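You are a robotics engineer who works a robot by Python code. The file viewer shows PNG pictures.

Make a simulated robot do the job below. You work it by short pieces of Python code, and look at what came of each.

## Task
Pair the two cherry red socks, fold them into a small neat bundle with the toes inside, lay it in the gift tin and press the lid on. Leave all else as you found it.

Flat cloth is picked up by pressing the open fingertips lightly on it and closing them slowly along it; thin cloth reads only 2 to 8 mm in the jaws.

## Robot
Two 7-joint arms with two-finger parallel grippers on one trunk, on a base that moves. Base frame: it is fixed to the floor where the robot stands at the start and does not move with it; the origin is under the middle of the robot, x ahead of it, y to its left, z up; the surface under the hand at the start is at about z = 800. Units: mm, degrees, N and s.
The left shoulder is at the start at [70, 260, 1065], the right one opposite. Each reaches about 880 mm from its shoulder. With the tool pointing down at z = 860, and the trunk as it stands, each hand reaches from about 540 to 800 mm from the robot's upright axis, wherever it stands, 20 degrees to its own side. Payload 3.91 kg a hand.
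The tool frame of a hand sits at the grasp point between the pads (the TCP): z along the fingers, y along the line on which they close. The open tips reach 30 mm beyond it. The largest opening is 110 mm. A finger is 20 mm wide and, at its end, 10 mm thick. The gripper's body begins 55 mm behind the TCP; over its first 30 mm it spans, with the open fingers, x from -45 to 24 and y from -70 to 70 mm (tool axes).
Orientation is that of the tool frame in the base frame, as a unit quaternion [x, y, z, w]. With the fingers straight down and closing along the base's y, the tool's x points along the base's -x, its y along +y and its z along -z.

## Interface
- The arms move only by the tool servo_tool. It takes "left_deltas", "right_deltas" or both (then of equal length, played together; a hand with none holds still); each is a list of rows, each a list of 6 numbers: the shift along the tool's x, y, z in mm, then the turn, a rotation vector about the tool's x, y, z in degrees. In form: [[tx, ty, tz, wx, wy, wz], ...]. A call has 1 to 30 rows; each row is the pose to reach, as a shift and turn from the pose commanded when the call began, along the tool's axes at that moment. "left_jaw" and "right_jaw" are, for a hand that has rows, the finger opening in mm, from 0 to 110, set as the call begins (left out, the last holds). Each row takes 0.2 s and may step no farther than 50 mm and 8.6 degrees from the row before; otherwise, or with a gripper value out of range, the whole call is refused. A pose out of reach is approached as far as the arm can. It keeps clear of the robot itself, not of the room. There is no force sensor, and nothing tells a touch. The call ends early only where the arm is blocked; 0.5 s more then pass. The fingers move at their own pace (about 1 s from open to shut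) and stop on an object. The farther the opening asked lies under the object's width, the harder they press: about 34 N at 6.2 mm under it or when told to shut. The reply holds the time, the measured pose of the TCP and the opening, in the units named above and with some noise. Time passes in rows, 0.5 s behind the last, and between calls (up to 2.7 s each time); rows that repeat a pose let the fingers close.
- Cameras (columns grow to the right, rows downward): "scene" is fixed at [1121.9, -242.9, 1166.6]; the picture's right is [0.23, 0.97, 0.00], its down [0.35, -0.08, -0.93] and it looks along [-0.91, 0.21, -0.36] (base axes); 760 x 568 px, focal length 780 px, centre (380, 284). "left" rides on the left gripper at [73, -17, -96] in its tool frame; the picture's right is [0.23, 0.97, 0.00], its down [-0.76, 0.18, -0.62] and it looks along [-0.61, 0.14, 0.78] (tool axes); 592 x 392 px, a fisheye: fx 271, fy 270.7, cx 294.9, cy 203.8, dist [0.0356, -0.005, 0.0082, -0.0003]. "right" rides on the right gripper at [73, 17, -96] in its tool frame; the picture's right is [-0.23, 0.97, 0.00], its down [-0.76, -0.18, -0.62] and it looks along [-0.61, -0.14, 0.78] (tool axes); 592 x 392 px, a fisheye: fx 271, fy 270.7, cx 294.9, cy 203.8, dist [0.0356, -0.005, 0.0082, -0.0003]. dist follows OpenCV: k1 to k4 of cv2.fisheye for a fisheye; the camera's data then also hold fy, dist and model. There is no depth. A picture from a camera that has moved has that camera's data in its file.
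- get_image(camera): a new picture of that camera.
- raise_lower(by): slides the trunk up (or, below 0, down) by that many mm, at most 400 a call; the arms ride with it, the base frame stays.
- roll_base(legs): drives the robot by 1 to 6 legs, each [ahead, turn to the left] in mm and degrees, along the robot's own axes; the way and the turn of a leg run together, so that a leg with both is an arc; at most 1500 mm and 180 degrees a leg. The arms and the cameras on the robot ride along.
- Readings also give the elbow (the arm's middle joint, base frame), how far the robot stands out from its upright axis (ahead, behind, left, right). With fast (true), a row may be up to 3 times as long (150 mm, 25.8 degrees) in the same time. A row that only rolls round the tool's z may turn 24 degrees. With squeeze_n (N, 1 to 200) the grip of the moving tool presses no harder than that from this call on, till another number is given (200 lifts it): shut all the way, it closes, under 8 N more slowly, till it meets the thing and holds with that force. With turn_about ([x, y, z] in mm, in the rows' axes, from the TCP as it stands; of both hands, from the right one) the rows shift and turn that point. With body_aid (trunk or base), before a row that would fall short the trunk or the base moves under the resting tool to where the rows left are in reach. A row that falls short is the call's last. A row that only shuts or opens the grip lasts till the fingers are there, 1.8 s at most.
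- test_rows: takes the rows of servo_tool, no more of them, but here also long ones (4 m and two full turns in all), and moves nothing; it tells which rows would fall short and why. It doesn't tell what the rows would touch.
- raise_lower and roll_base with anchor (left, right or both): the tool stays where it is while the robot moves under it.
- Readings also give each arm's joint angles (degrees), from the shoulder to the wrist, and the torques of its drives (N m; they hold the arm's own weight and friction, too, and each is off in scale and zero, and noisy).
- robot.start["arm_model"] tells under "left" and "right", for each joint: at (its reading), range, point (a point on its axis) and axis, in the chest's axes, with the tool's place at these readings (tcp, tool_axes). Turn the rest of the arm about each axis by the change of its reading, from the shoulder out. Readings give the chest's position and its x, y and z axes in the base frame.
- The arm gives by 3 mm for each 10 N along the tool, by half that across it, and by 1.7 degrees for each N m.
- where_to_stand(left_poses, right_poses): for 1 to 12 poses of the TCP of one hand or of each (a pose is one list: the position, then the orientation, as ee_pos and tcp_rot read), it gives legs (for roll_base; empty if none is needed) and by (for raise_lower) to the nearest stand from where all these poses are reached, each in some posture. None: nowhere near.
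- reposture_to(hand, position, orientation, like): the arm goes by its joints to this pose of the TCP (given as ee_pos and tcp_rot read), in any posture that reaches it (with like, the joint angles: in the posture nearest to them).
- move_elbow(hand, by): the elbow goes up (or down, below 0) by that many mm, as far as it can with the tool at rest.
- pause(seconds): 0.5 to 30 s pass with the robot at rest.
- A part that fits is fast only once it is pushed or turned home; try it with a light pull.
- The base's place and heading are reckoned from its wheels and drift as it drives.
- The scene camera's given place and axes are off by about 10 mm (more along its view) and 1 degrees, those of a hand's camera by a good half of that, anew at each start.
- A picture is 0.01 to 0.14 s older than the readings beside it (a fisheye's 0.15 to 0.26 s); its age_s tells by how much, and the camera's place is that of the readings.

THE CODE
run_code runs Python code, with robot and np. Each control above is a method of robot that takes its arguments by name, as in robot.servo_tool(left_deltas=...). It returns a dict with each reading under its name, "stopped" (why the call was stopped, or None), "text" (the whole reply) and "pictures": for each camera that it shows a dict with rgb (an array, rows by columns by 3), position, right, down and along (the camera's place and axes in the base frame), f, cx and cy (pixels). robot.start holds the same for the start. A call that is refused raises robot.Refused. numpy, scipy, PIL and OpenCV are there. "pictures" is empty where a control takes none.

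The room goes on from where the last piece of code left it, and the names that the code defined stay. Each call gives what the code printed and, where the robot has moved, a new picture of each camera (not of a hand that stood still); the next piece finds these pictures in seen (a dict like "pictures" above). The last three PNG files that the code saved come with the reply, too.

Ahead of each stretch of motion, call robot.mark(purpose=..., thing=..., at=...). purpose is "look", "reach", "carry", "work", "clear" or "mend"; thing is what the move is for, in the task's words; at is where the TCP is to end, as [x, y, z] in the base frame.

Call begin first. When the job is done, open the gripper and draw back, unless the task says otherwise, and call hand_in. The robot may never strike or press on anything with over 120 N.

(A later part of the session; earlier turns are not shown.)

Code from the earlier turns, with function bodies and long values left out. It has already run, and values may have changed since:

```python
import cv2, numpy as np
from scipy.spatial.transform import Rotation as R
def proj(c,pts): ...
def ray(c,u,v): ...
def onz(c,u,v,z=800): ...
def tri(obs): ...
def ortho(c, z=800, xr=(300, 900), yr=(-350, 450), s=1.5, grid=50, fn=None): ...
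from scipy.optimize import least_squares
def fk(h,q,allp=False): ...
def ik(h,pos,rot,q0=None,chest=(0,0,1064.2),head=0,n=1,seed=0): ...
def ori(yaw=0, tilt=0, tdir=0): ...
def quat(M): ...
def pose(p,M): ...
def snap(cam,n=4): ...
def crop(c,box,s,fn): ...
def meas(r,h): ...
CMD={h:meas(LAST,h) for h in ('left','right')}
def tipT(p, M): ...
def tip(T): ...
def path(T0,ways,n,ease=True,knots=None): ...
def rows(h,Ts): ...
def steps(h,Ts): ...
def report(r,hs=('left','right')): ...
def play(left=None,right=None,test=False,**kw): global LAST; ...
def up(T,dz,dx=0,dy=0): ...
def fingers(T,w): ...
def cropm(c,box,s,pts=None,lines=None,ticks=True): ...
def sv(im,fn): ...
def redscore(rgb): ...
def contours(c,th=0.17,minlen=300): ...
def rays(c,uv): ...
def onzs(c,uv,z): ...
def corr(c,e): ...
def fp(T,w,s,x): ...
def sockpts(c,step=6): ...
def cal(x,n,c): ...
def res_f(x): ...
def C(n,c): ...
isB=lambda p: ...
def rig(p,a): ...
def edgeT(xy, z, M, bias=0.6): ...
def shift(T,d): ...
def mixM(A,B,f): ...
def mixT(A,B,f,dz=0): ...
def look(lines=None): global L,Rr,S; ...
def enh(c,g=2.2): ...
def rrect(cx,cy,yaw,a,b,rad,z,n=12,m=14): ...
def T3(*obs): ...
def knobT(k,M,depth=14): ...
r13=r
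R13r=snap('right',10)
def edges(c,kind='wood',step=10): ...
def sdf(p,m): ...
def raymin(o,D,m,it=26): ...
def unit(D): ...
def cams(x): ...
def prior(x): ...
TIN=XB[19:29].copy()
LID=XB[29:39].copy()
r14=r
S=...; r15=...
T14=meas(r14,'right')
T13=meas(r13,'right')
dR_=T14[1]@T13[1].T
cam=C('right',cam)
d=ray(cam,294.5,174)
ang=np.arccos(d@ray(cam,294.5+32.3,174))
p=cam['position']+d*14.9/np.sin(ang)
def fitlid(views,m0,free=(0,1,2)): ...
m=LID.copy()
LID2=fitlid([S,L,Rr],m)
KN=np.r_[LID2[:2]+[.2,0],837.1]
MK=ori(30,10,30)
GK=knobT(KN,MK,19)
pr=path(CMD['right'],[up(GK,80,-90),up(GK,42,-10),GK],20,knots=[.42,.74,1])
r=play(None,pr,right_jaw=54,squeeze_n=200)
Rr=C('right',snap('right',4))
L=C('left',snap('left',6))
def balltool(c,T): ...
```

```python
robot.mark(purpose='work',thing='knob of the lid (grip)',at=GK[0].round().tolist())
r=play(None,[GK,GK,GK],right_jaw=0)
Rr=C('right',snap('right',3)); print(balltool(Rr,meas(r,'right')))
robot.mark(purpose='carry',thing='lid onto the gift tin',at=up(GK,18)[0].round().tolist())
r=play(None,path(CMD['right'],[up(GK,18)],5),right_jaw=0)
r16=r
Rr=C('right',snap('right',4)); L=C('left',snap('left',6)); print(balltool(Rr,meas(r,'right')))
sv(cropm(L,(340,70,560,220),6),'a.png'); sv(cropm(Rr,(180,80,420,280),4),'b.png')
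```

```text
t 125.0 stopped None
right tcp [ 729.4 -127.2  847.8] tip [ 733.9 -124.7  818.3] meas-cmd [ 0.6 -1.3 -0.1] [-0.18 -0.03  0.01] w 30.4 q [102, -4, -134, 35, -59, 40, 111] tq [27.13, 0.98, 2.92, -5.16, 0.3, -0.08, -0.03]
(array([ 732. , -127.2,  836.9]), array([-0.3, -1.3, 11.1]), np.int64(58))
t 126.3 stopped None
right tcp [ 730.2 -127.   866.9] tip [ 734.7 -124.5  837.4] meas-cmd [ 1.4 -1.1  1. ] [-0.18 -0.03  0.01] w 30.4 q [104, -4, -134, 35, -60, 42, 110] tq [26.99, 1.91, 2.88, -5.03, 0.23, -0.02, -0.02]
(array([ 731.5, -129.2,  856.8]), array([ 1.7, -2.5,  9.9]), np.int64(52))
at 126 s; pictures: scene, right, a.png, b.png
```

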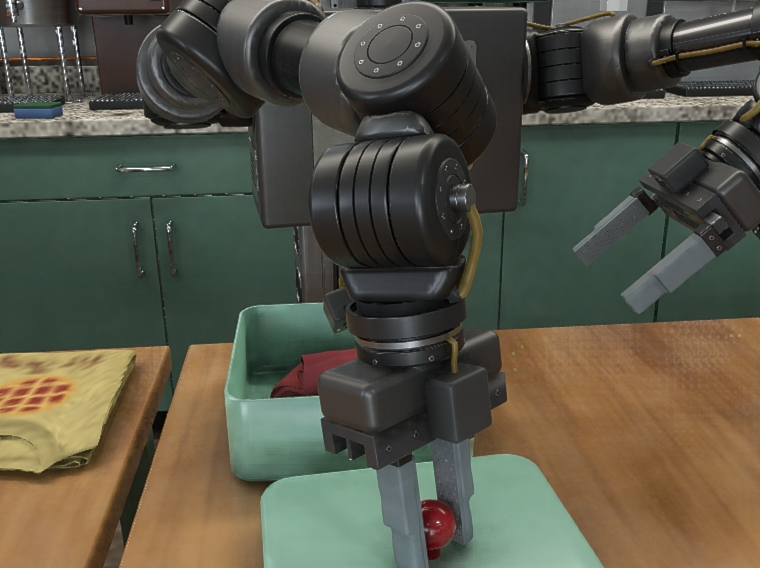

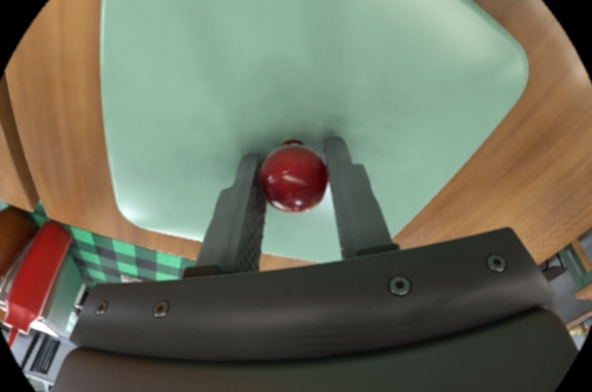

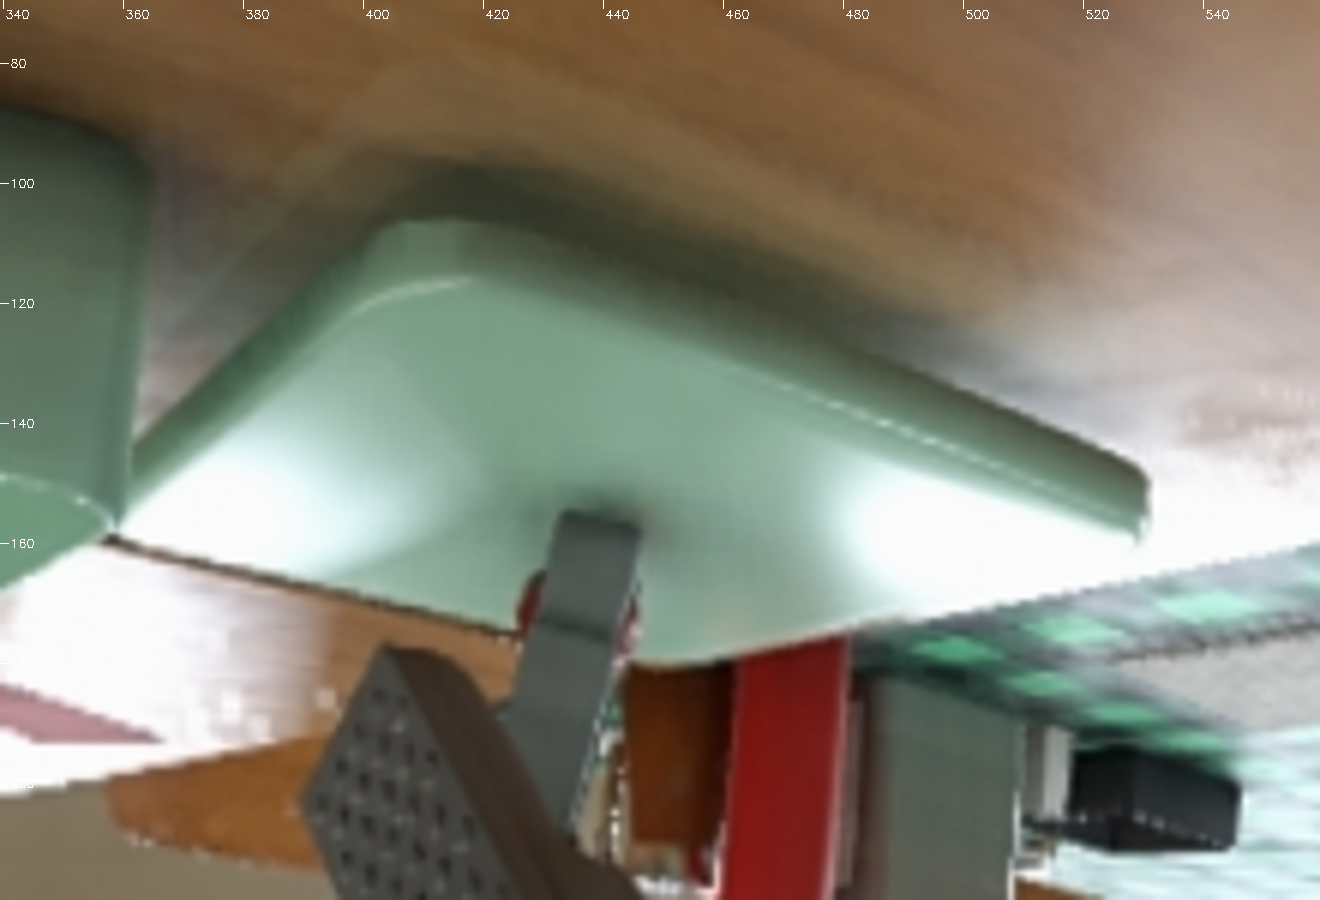

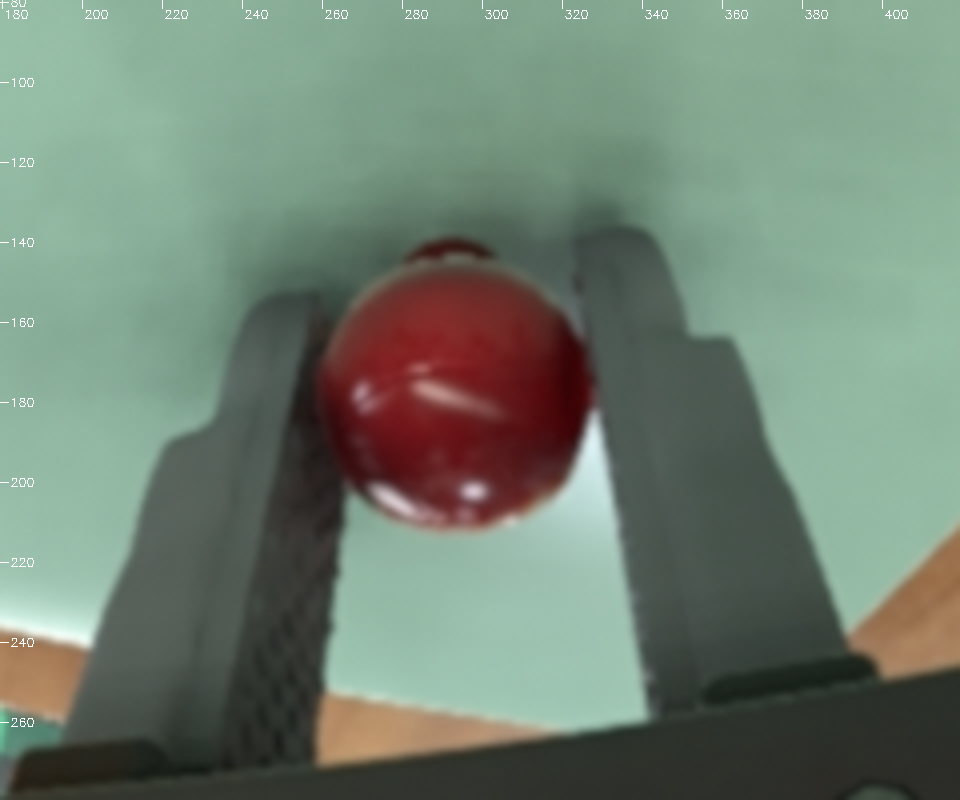

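```python
dyaw=TIN[2]-LID2[2]; print(dyaw)
MK2=ori(30+dyaw,10,30+dyaw)
HP=knobT((TIN[0],TIN[1],919),MK2,19)
U=up(GK,94,-14)
p1=path(CMD['right'],[up(GK,60,-4),U],10)
p2=path(U,[(HP[0]+[90,3,14],MK2),(HP[0]+[10,0,9],MK2),HP],20,knots=[.58,.88,1])
t=play(None,p1+p2,test=True)
if 'every row' in t['text']:
    robot.mark(purpose='carry',thing='lid onto the gift tin',at=HP[0].round().tolist())
    r=play(None,p1,right_jaw=0)
    Rr=C('right',snap('right',2)); b=balltool(Rr,meas(r,'right')) if r['right_width']>28 else None; print(b)
    if b is not None and b[1][2]<14:
        r=play(None,p2,right_jaw=0)
    r17=r; L=C('left',snap('left',10)); S=C('scene',snap('scene',10)); Rr=C('right',snap('right',10))
    sv(cropm(S,(200,240,520,490),4),'a.png'); sv(cropm(L,(160,50,400,230),5),'b.png')
```

```text
-4.871966463929297
right steps (np.float64(20.8), np.float64(0.6))
every row is in reach
t 128.6 stopped None
right tcp [ 717.5 -125.8  942.4] tip [ 722.  -123.2  912.8] meas-cmd [2.7 0.1 0.5] [-0.1   0.11  0.02] w 30.4 q [112, -4, -134, 38, -66, 46, 108] tq [26.21, 2.54, 2.61, -5.2, 0.22, -0.02, 0.01]
(array([ 719.5, -128. ,  932.6]), array([ 1.1, -2.9,  9.7]), np.int64(42))
t 132.8 stopped None
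right tcp [ 491.4 -137.5  931. ] tip [ 496.2 -135.3  901.5] meas-cmd [ 1.5 -1.6  1.2] [-0.09 -0.13  0.03] w 30.4 q [121, 23, -108, 116, -69, 14, 158] tq [18.93, -0.36, 7.66, -2.98, 0.21, -0.28, -0.06]
at 133 s; pictures: scene, right, a.png, b.png
```

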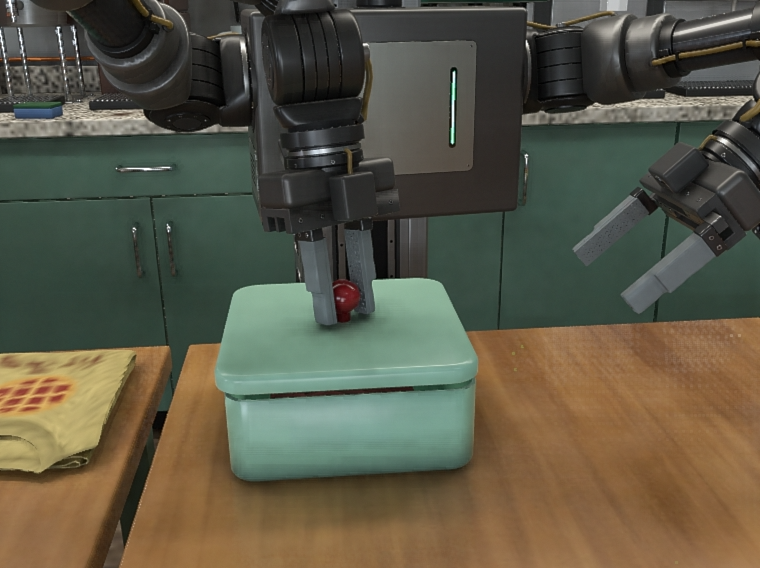

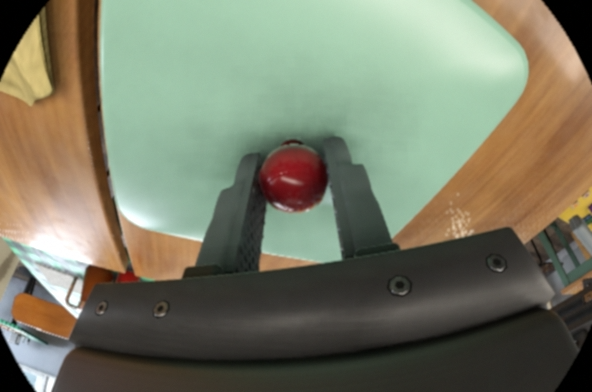

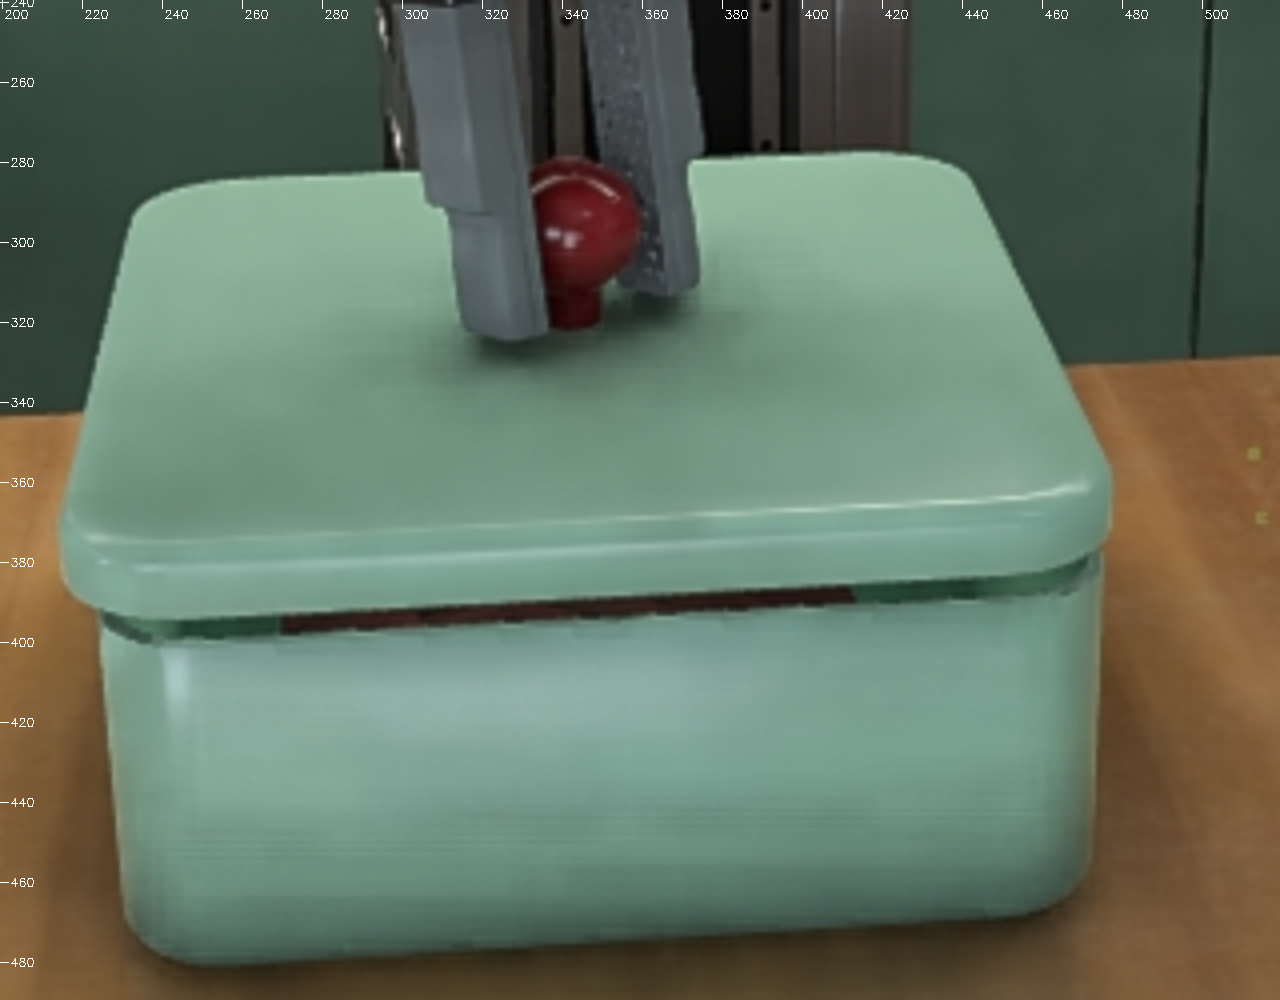

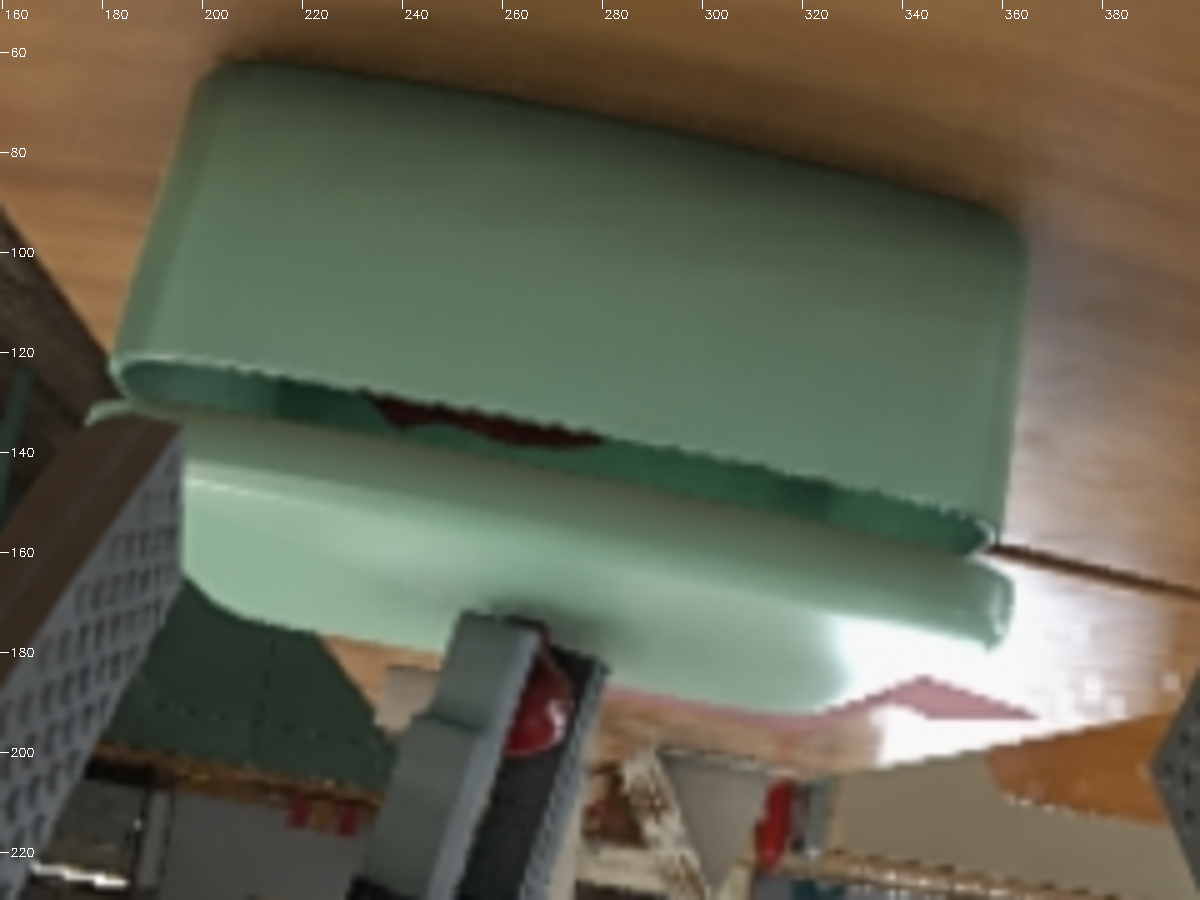

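```python
def lumedges(c,step=8):
    # light-green against a much darker background (scene camera)
    g=c['rgb'][...,1].astype(np.float32); up4=cv2.resize(g,None,fx=4,fy=4,interpolation=cv2.INTER_CUBIC)
    cs,_=cv2.findContours((up4>122).astype(np.uint8),cv2.RETR_LIST,cv2.CHAIN_APPROX_NONE)
    k=np.vstack([(q[::step,0,:]+.5)/4-.5 for q in cs if len(q)>400])
    return k[(k[:,1]<328)&(k[:,1]>270)&(((k[:,0]>205)&(k[:,0]<292))|((k[:,0]>385)&(k[:,0]<475)))]
def lidres(v,A):
    m=LID.copy(); m[0]=m[1]=0; m[2]=v[3]; m[6]=-7.4; m[7]=7.4
    Q=R.from_rotvec(np.radians([v[4],v[5],0])).as_matrix(); out=[]
    for o,D in A:
        o2=Q.T@(o-v[:3]); D2=D@Q; out.append(sdf(o2+raymin(o2,D2,m)[:,None]*D2,m))
    return out
def fitpose(E,v):
    AA=[(c['position'],unit(rays(c,e))) for c,e in E]
    for th in (6,3,1.5):
        A=[]
        for (o,D),s in zip(AA,lidres(v,AA)):
            s2=sdf(o+raymin(o,D,TIN)[:,None]*D,TIN); ok=(np.abs(s)<th)&(s2>1.2); A.append((o,D[ok]))
        v0=v.copy()
        o=least_squares(lambda d:np.r_[np.concatenate(lidres(v0+d,A)),d[4:]*.3],np.zeros(6),loss='soft_l1',jac='3-point',diff_step=None,x_scale=1); v=v0+o.x
    print([(len(s),round(float(s.std()),2)) for s in lidres(v,A) if len(s)]); return v
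E=[(S,np.vstack([edges(S,step=3),lumedges(S)])),(L,edges(L,step=3)),(Rr,edges(Rr))]
v=fitpose(E,np.r_[TIN[0],TIN[1]-2,890.5,TIN[2],0,0]); print(v.round(2),'offset',(v[:2]-TIN[:2]).round(2),(v[3]-TIN[2]).round(2))
v2=fitpose(E[:2],v.copy()); print(v2.round(2))
def lidlines(v):
    Q=R.from_rotvec(np.radians([v[4],v[5],0])).as_matrix()
    return [rrect(0,0,v[3],LID[3],LID[4],LID[5],z)@Q.T+v[:3] for z in (-7.4,5)]
rim=rrect(*TIN[:6],TIN[7])
sv(cropm(S,(205,270,490,410),5,lines=lidlines(v)+[rim]),'a.png'); sv(cropm(L,(165,100,380,200),6,lines=lidlines(v)+[rim]),'b.png')
print(TIN[:3], 'tin now',fitlid.__name__)
```

```text
[(226, 0.37), (79, 0.39), (203, 0.36)]
[ 491.57 -137.71  889.64   -7.43    0.51    0.04] offset [-0.01 -2.61] 0.05
[(226, 0.24), (83, 0.39)]
[ 492.52 -137.52  889.31   -7.63    0.39    0.29]
[ 491.58230956 -135.09841857   -7.47181698] tin now fitlid
at 133 s; pictures: a.png, b.png
```

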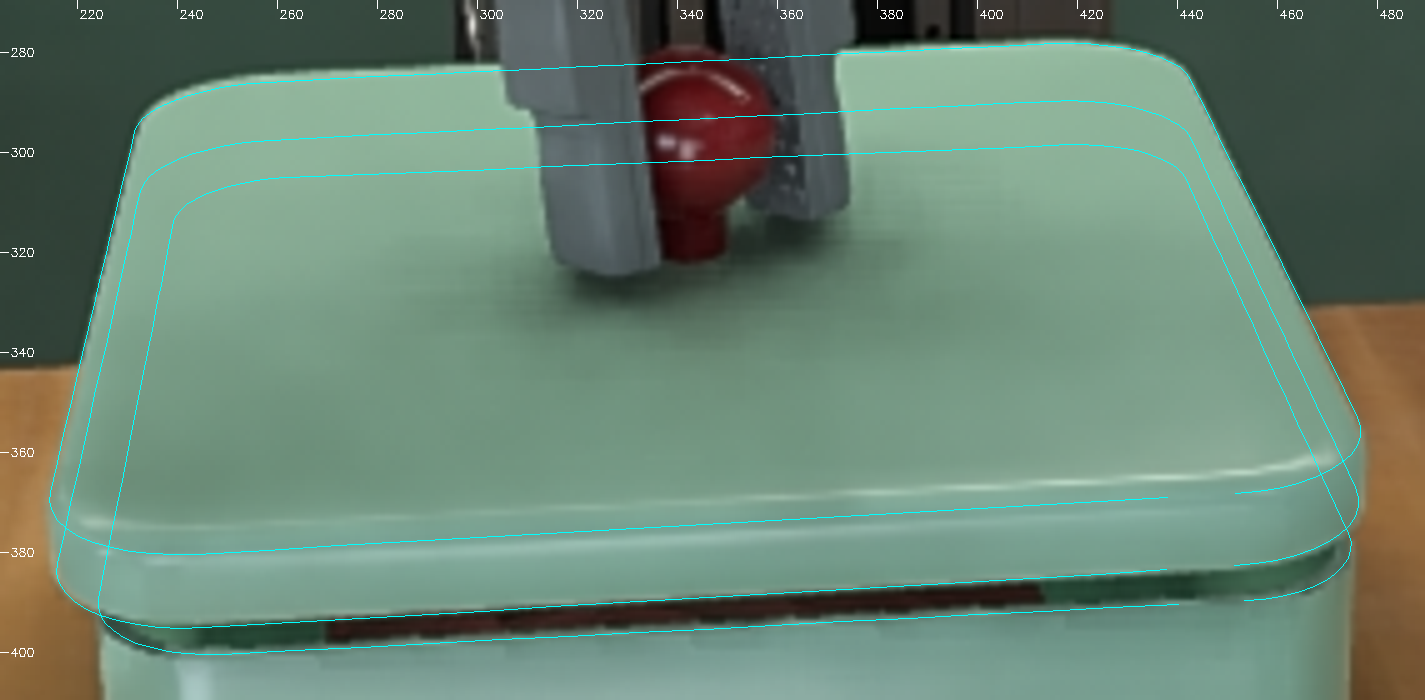

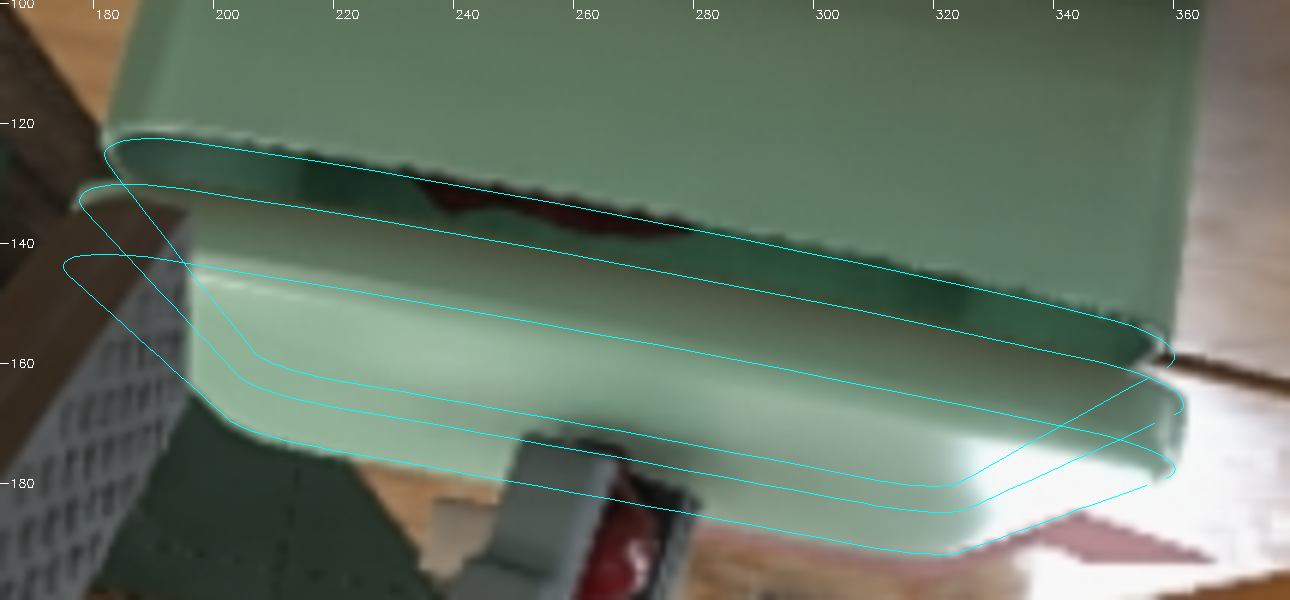

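```python
T=shift(CMD['right'],[-.4,2.6,-5])
robot.mark(purpose='carry',thing='lid onto the gift tin',at=T[0].round().tolist())
r=play(None,path(CMD['right'],[T],3),right_jaw=0)
def lidnow(v0):
    global L,S,Rr
    L=C('left',snap('left',6)); S=C('scene',snap('scene',6)); Rr=C('right',snap('right',6))
    E=[(S,np.vstack([edges(S,step=3),lumedges(S)])),(L,edges(L,step=3)),(Rr,edges(Rr))]
    a=fitpose(E,v0.copy()); b=fitpose(E[:2],a.copy())
    for w in (a,b): print('offset',(w[:2]-TIN[:2]).round(2),'bottom',round(w[2]-7.4,1),'yaw',(w[3]-TIN[2]).round(2),'tilt',w[4:].round(2))
    sv(cropm(S,(205,270,490,490),5),'a.png'); sv(cropm(L,(165,50,380,200),6),'b.png'); return a
v=lidnow(v+[0,2.6,-5,0,0,0])
```

```text
t 133.7 stopped None
right tcp [ 490.5 -135.5  924.2] tip [ 495.3 -133.3  894.7] meas-cmd [ 1.  -2.2 -0.6] [-0.09 -0.13  0.03] w 30.4 q [120, 23, -108, 116, -68, 13, 159] tq [19.25, -0.06, 7.49, -2.84, 0.21, -0.26, 0.0]
[(235, 0.53), (39, 0.3), (231, 0.56)]
[(235, 0.17), (38, 0.32)]
offset [ 0.12 -0.54] bottom 876.1 yaw 0.3 tilt [-0.1   0.16]
offset [ 1.26 -0.12] bottom 876.4 yaw -0.09 tilt [0.22 0.22]
at 134 s; pictures: scene, right, a.png, b.png
```

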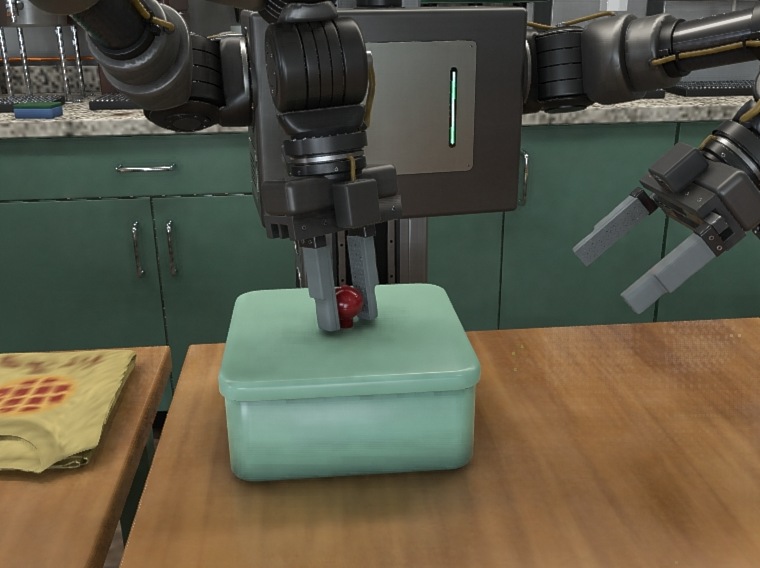

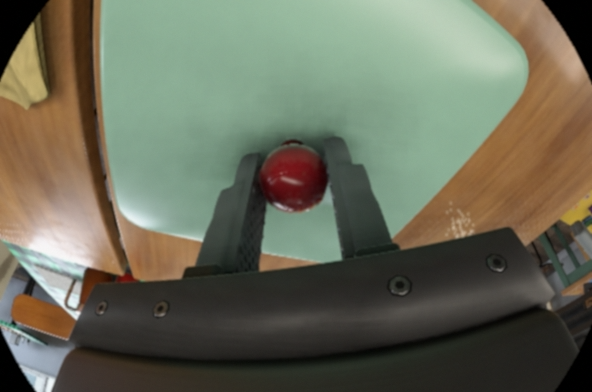

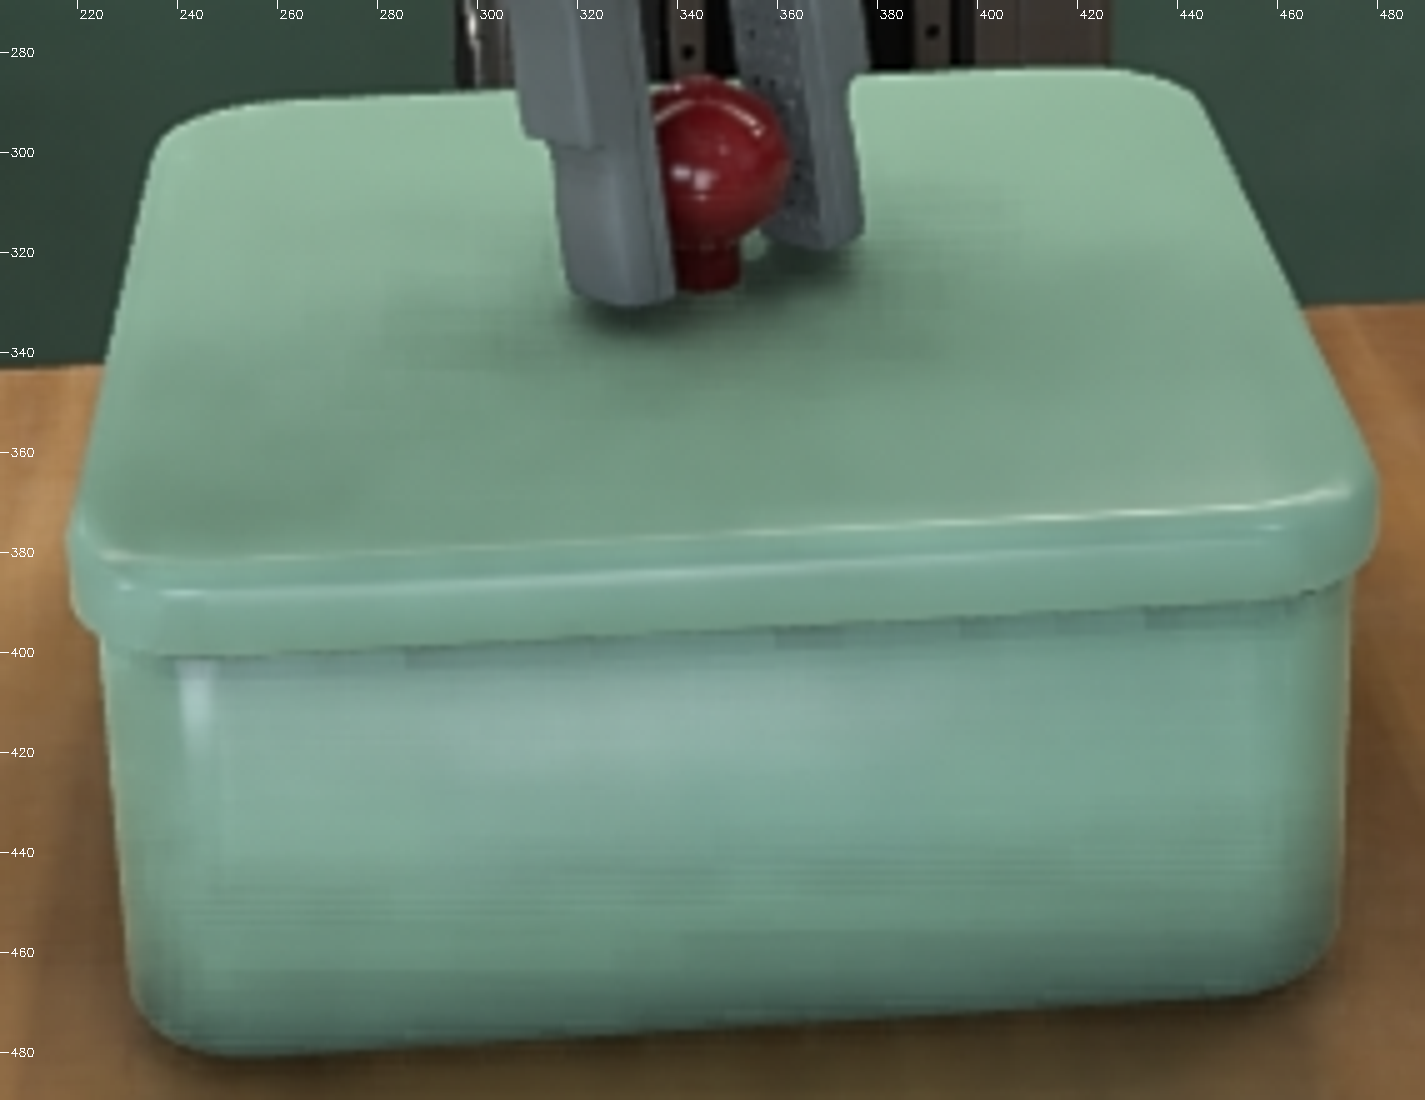

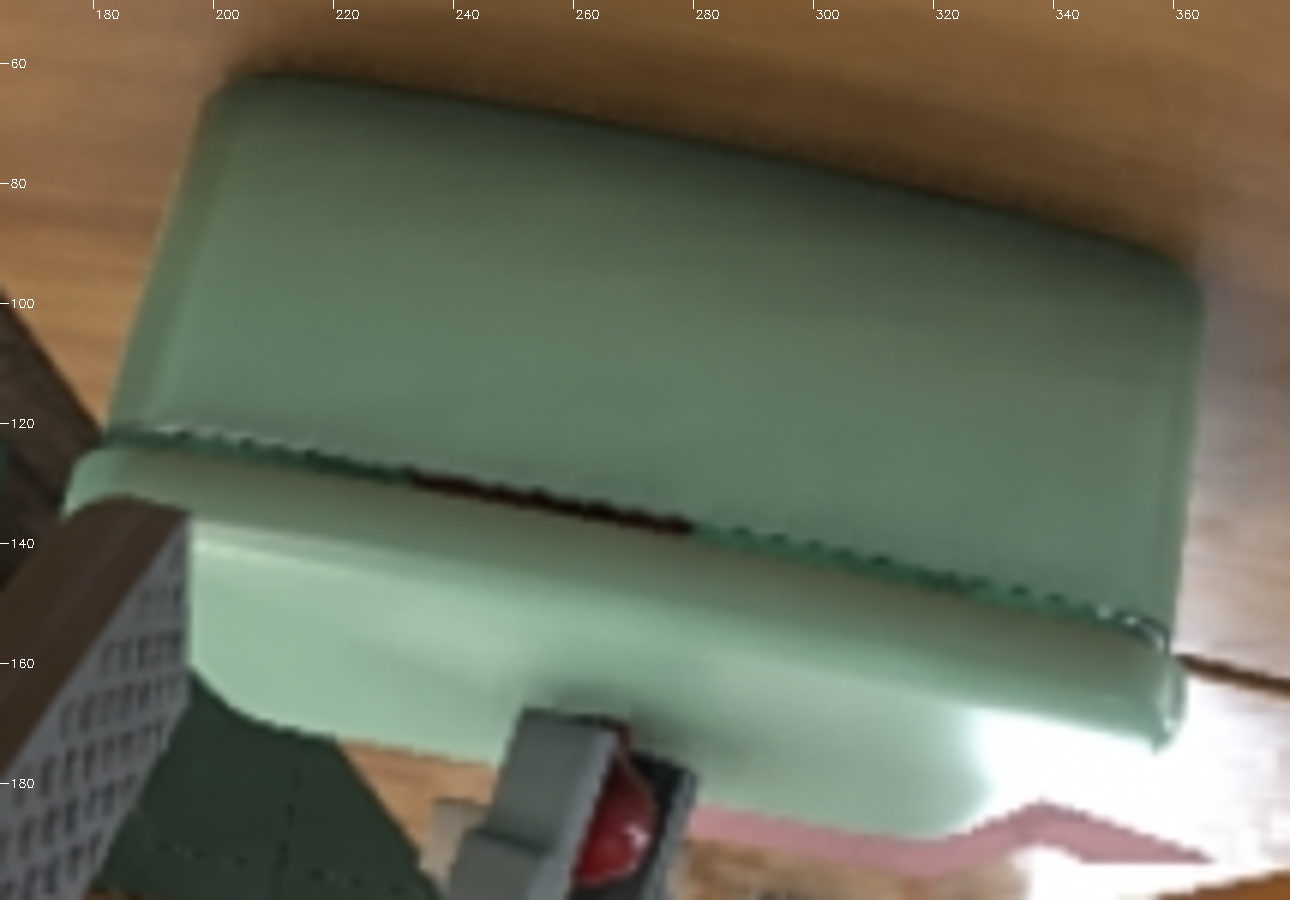

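```python
T1_=CMD['right']
T=shift(T1_,[-.3,.4,-16])
robot.mark(purpose='work',thing='press the lid on the gift tin',at=T[0].round().tolist())
r=play(None,path(T1_,[T],8),right_jaw=0)
v=lidnow(v+[0,0,-11,0,0,0])
```

```text
t 135.4 stopped None
right tcp [ 490.6 -133.7  912.5] tip [ 495.5 -131.6  883. ] meas-cmd [ 1.4 -0.8  3.7] [-0.17 -0.27  0.02] w 30.4 q [119, 22, -108, 117, -68, 11, 159] tq [16.98, -0.36, 6.53, -2.25, 0.25, 0.11, 0.0]
[(257, 0.28), (40, 0.65), (229, 0.16)]
[(259, 0.22), (40, 0.53)]
offset [0.18 1.51] bottom 864.4 yaw -0.13 tilt [ 0.09 -0.01]
offset [0.06 1.54] bottom 864.0 yaw -0.12 tilt [0.05 0.12]
at 135 s; pictures: scene, right, a.png, b.png
```

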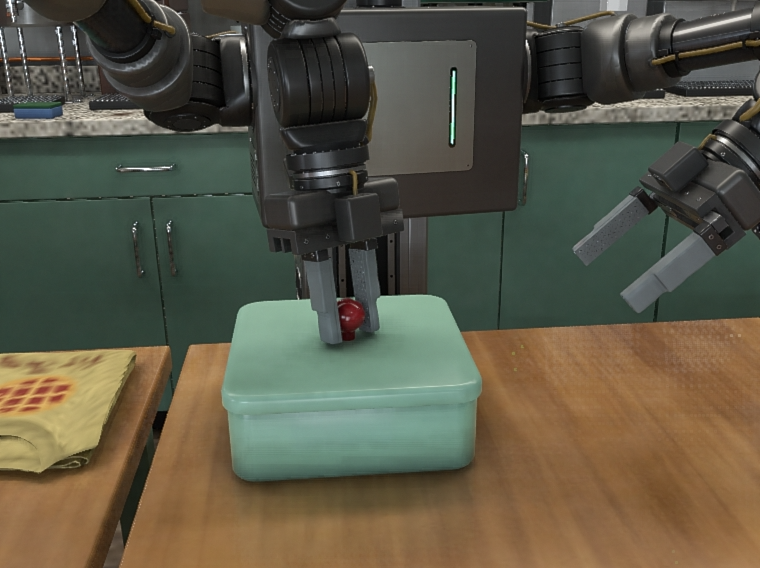

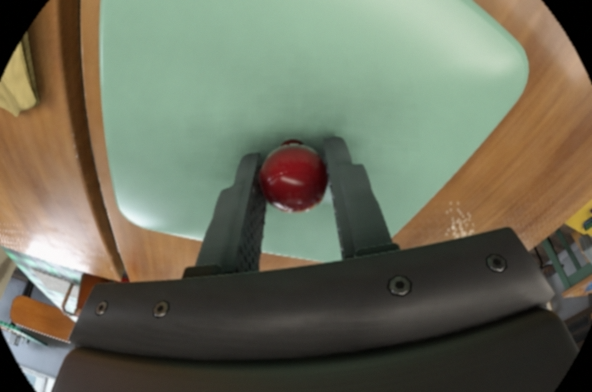

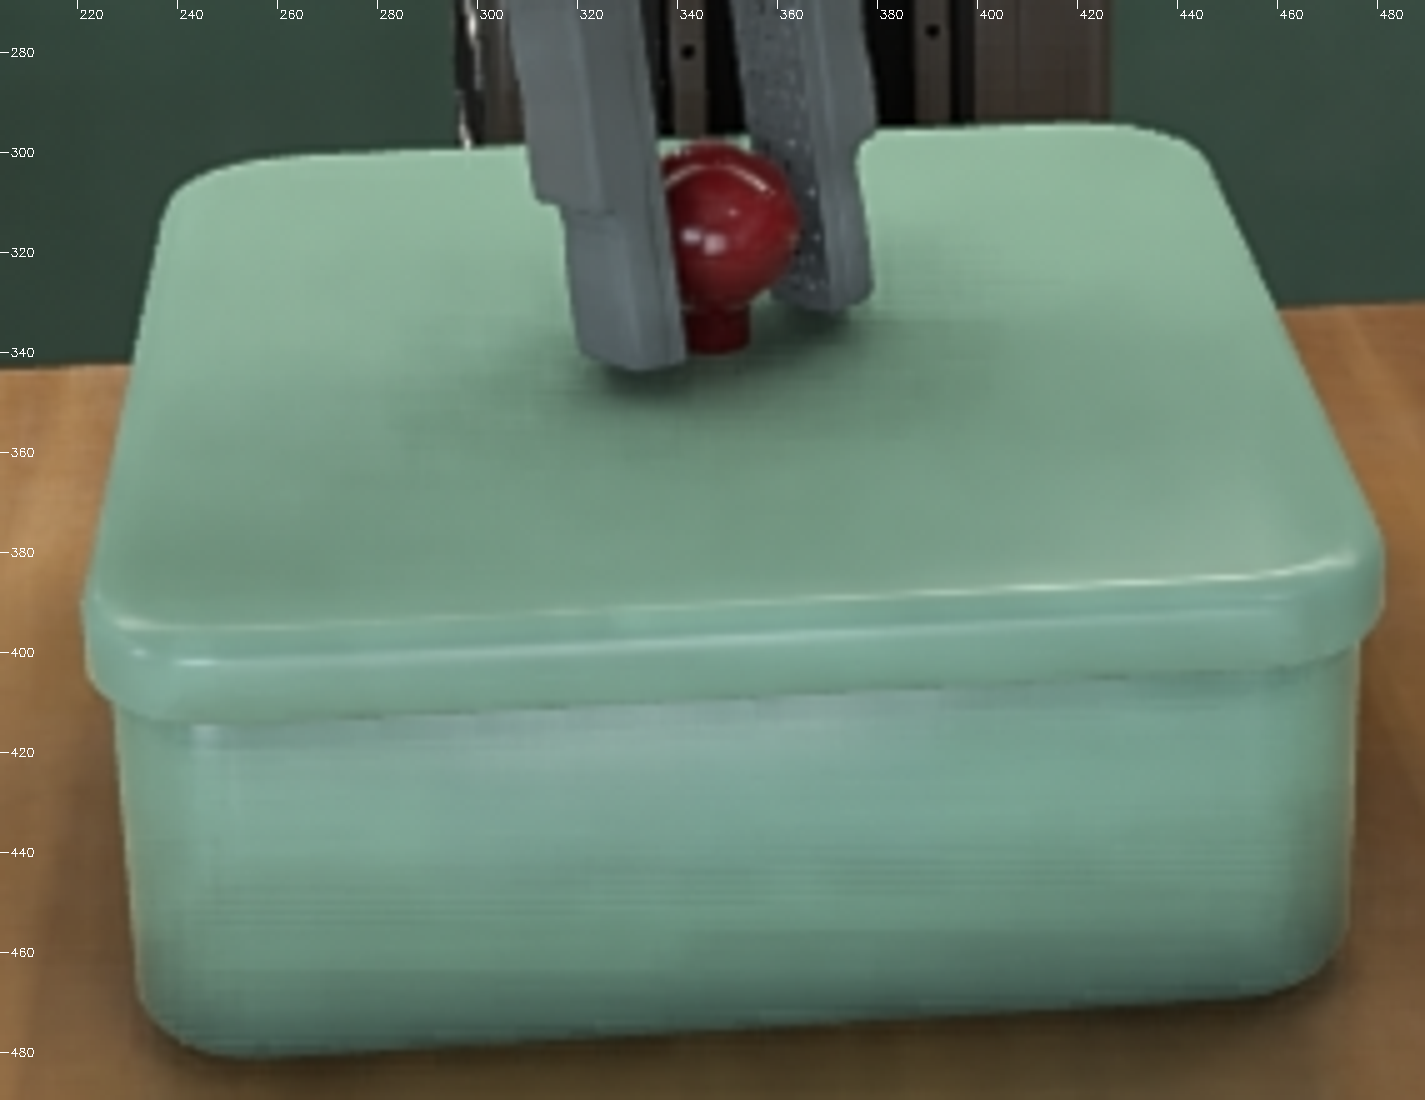

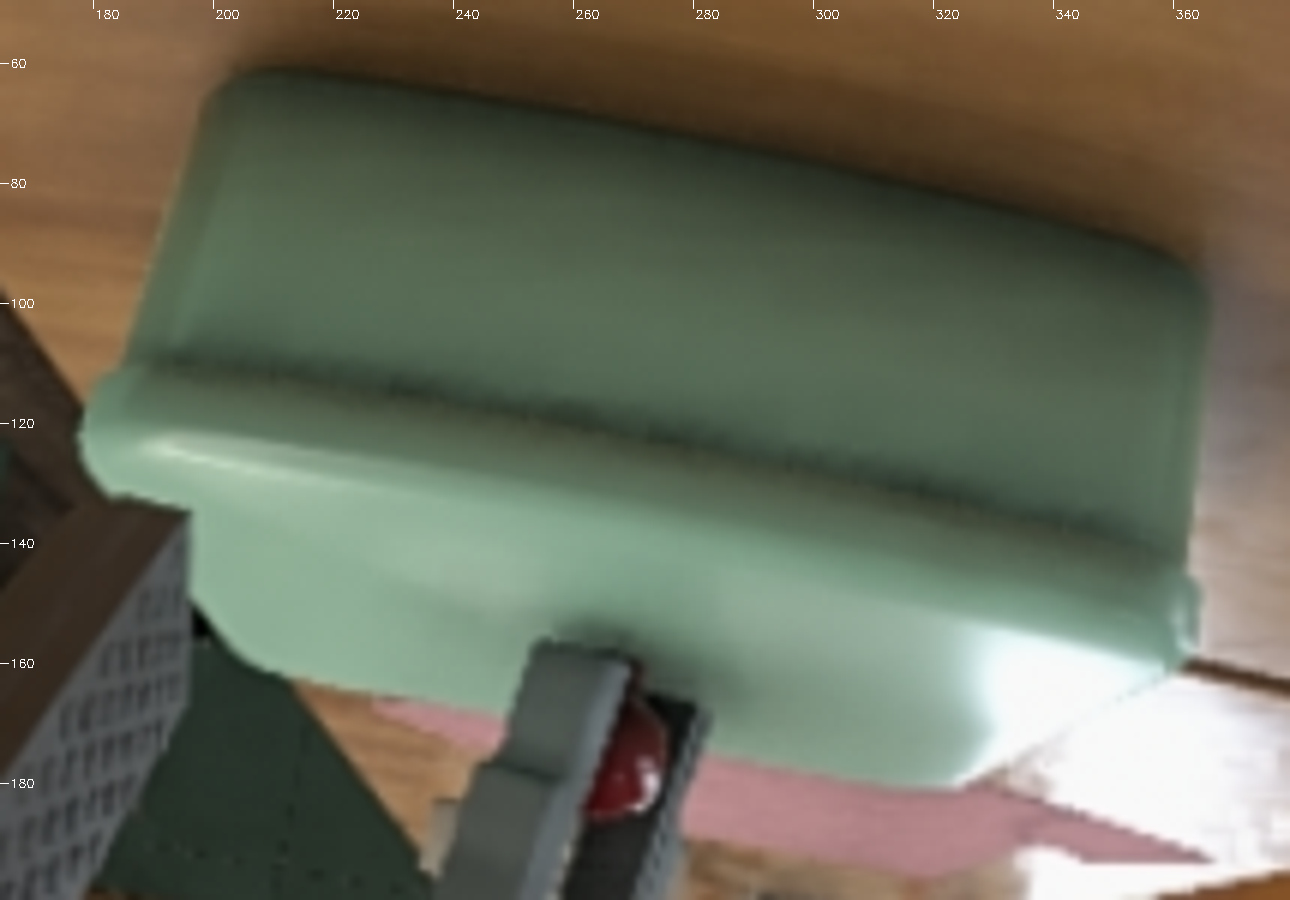

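```python
T2_=CMD['right']
T=shift(T2_,[0,0,-9])
robot.mark(purpose='work',thing='press the lid home on the gift tin',at=T[0].round().tolist())
r=play(None,path(T2_,[T],5)+[T],right_jaw=0)
v=lidnow(v+[0,0,-1,0,0,0])
```

```text
t 136.7 stopped None
right tcp [ 491.3 -134.5  910.8] tip [ 496.3 -132.2  881.3] meas-cmd [ 2.1 -1.6 11. ] [ 0.12 -0.55  0.03] w 30.4 q [118, 23, -108, 117, -68, 10, 159] tq [9.45, -1.51, 1.56, 0.59, 0.23, 0.82, -0.03]
[(260, 0.33), (40, 1.12), (230, 0.22)]
[(261, 0.23), (41, 0.76)]
offset [-0.32  1.34] bottom 863.3 yaw -0.08 tilt [ 0.02 -0.14]
offset [-0.57  1.56] bottom 862.6 yaw -0.18 tilt [0.12 0.07]
at 137 s; pictures: scene, a.png, b.png
```

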